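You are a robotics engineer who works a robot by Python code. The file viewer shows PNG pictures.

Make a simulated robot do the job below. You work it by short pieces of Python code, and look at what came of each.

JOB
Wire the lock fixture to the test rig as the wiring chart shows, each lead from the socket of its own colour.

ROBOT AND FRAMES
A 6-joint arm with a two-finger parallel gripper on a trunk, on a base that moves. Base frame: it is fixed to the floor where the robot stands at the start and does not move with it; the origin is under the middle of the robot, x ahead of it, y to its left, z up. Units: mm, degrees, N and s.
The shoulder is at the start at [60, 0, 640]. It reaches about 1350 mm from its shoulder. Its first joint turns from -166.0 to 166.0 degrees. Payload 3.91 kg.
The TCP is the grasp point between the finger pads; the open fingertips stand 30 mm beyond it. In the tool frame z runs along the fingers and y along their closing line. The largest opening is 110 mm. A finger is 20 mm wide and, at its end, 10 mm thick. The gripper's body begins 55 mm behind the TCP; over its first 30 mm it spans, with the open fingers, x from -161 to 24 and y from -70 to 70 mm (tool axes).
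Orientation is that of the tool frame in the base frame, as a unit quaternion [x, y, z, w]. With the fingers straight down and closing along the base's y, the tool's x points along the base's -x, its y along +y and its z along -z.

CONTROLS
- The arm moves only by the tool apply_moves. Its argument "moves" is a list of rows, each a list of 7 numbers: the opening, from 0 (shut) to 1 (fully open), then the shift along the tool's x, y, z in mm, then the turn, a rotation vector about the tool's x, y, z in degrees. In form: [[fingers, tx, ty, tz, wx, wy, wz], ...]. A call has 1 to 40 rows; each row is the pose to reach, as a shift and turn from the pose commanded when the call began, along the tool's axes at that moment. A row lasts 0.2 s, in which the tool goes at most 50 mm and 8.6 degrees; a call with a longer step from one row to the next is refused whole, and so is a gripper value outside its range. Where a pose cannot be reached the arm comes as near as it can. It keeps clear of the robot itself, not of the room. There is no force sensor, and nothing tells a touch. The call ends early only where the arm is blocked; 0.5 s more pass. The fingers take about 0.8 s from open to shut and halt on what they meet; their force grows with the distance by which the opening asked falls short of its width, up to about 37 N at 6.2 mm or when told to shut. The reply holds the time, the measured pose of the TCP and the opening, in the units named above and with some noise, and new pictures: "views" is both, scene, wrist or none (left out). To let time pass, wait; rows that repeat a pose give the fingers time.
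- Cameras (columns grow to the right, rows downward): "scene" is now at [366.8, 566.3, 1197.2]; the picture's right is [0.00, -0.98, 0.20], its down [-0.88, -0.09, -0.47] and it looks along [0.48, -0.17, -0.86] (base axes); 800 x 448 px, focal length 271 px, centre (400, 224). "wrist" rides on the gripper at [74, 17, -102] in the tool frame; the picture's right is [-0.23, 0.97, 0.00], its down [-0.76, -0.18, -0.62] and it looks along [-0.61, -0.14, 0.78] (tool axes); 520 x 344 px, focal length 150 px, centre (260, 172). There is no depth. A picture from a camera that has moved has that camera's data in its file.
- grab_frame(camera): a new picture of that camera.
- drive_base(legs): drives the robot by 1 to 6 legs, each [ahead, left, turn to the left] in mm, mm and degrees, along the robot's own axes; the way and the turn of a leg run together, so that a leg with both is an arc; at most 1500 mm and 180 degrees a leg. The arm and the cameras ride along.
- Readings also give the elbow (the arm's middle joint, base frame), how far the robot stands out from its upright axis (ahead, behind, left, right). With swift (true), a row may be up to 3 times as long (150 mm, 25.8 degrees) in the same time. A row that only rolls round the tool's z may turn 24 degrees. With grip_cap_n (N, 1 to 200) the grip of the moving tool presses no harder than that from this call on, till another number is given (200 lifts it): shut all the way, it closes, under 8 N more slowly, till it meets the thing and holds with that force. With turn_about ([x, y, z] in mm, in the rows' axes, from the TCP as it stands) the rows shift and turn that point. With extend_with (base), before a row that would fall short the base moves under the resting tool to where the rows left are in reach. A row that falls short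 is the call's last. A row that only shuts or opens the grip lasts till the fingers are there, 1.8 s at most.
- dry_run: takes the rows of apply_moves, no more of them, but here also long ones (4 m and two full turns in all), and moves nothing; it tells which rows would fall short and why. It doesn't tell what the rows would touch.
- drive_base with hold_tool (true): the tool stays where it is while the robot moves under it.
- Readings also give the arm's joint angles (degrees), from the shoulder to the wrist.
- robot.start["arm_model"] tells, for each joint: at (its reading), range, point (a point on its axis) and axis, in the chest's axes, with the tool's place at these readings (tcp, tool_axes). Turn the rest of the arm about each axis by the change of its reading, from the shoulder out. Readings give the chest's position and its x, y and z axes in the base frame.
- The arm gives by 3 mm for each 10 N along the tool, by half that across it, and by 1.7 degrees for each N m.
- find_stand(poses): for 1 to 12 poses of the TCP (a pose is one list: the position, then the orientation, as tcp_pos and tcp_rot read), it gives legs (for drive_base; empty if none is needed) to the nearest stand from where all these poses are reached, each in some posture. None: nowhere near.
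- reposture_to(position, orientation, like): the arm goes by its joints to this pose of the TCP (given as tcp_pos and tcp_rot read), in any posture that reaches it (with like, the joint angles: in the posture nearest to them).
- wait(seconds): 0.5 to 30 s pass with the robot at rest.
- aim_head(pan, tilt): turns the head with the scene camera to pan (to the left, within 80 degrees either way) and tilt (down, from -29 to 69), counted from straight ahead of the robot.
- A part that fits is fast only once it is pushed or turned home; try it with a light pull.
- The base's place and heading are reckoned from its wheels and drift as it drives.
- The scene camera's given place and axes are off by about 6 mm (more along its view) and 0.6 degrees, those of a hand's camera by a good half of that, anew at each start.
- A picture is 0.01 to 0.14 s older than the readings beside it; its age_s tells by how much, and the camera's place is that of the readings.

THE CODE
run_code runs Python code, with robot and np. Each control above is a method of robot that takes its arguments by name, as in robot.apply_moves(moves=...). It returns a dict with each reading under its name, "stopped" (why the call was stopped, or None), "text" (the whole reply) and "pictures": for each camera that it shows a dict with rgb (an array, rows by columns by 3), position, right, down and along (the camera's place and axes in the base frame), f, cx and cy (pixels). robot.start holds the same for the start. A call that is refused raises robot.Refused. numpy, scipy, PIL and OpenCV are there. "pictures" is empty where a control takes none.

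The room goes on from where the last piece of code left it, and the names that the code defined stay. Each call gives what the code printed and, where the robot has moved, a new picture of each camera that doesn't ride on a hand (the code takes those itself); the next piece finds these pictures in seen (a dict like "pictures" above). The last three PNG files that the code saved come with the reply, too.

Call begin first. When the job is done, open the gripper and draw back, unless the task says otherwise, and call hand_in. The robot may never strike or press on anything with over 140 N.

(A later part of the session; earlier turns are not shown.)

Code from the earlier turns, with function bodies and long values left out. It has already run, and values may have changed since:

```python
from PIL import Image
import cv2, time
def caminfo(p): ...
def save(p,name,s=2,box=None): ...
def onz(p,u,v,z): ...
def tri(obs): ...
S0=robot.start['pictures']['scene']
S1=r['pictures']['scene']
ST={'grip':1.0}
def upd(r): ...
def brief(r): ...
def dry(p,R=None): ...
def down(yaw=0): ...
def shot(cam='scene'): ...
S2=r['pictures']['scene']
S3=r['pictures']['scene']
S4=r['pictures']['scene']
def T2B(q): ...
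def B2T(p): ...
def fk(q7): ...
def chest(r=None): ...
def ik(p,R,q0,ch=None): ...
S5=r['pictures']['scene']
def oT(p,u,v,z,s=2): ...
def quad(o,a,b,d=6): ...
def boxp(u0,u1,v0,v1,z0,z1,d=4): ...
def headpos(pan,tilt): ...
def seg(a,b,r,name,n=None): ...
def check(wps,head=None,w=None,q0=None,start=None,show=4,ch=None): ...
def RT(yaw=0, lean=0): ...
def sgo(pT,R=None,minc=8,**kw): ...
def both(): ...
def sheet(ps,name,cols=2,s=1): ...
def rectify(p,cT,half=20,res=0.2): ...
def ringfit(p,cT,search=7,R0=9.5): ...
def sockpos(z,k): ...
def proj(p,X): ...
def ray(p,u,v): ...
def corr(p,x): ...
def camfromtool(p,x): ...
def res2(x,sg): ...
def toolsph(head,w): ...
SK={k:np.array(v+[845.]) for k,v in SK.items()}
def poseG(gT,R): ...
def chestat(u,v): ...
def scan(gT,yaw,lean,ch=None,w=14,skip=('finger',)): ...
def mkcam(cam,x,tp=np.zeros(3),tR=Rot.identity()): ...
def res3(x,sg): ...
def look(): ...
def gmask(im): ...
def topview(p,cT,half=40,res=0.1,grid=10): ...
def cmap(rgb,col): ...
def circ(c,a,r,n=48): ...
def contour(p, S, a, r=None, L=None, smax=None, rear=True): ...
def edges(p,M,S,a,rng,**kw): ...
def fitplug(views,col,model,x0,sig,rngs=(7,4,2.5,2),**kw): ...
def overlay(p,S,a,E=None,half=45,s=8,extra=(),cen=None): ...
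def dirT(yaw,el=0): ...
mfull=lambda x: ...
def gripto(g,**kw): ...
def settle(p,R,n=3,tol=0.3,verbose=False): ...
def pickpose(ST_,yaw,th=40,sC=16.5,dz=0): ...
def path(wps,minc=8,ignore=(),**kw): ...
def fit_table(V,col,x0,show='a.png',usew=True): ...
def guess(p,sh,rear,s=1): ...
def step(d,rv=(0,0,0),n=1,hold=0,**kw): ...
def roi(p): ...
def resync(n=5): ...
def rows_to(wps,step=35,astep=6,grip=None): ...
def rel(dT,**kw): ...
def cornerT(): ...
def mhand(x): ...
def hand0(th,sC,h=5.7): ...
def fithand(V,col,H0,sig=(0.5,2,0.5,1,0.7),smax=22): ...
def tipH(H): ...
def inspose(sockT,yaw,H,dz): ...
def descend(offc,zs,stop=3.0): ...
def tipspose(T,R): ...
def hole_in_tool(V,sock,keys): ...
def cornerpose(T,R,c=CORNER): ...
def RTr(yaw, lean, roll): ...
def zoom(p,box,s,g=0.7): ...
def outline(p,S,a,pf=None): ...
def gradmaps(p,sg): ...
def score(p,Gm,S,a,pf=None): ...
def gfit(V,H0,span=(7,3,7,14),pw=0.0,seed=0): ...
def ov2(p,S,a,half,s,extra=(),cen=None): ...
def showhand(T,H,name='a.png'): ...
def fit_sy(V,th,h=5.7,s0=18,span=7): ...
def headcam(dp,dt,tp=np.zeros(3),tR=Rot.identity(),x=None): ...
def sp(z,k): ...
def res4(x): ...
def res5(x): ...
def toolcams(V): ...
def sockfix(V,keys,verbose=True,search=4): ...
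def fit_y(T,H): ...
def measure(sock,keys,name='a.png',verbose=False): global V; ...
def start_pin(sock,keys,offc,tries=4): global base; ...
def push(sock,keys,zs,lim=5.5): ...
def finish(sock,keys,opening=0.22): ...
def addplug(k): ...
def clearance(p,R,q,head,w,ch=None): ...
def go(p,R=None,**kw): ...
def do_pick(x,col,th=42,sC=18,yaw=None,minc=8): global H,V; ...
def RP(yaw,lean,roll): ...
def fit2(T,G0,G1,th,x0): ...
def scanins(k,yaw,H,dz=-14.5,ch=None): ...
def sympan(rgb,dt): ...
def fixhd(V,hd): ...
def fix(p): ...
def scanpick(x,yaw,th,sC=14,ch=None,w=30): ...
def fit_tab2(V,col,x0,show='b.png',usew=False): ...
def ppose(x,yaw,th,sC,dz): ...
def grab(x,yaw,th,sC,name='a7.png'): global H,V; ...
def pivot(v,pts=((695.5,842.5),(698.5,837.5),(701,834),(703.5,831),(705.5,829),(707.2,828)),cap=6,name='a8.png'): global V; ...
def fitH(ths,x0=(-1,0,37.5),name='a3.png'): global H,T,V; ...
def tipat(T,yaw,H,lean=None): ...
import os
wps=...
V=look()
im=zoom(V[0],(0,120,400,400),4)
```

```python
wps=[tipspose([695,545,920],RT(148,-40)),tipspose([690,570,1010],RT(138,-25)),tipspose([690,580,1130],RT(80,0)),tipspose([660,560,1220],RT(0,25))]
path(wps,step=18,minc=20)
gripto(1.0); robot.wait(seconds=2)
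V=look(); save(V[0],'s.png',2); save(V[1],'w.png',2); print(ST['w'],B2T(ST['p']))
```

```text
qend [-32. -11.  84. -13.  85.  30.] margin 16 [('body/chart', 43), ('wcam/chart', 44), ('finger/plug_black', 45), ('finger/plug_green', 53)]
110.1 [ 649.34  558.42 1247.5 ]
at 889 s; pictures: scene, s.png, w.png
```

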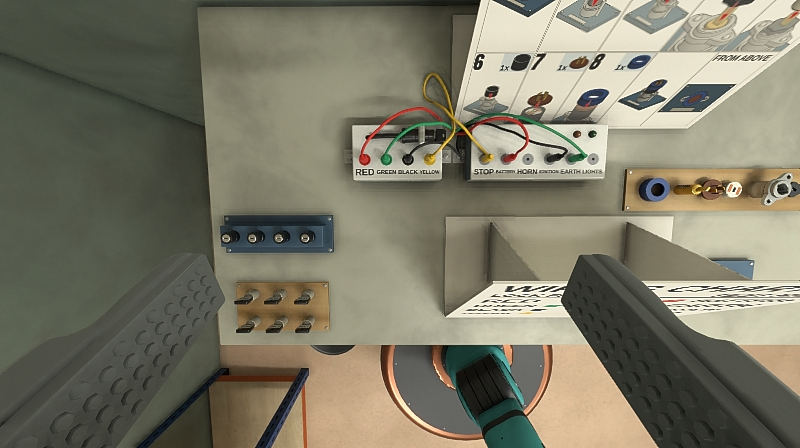

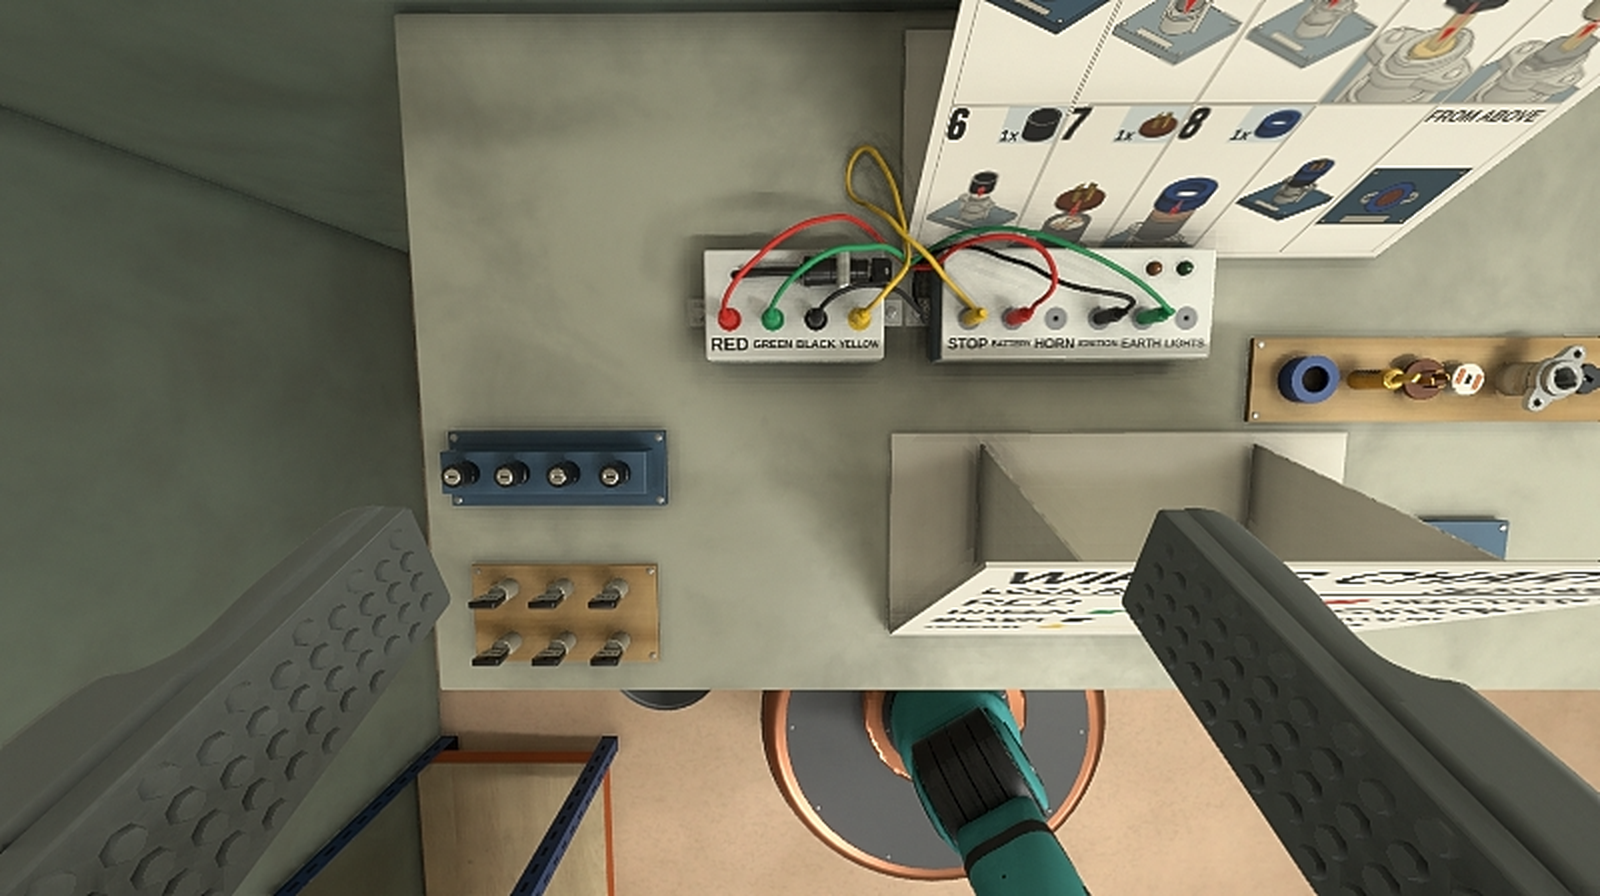

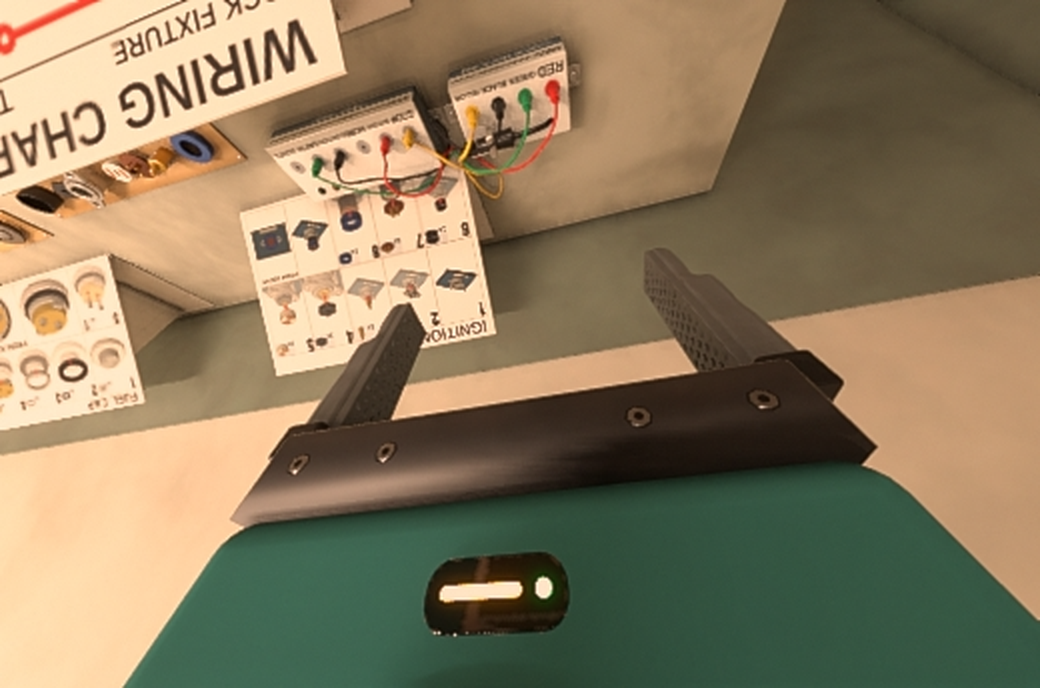

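Request:
hand_in()

```text
Handed in.
```

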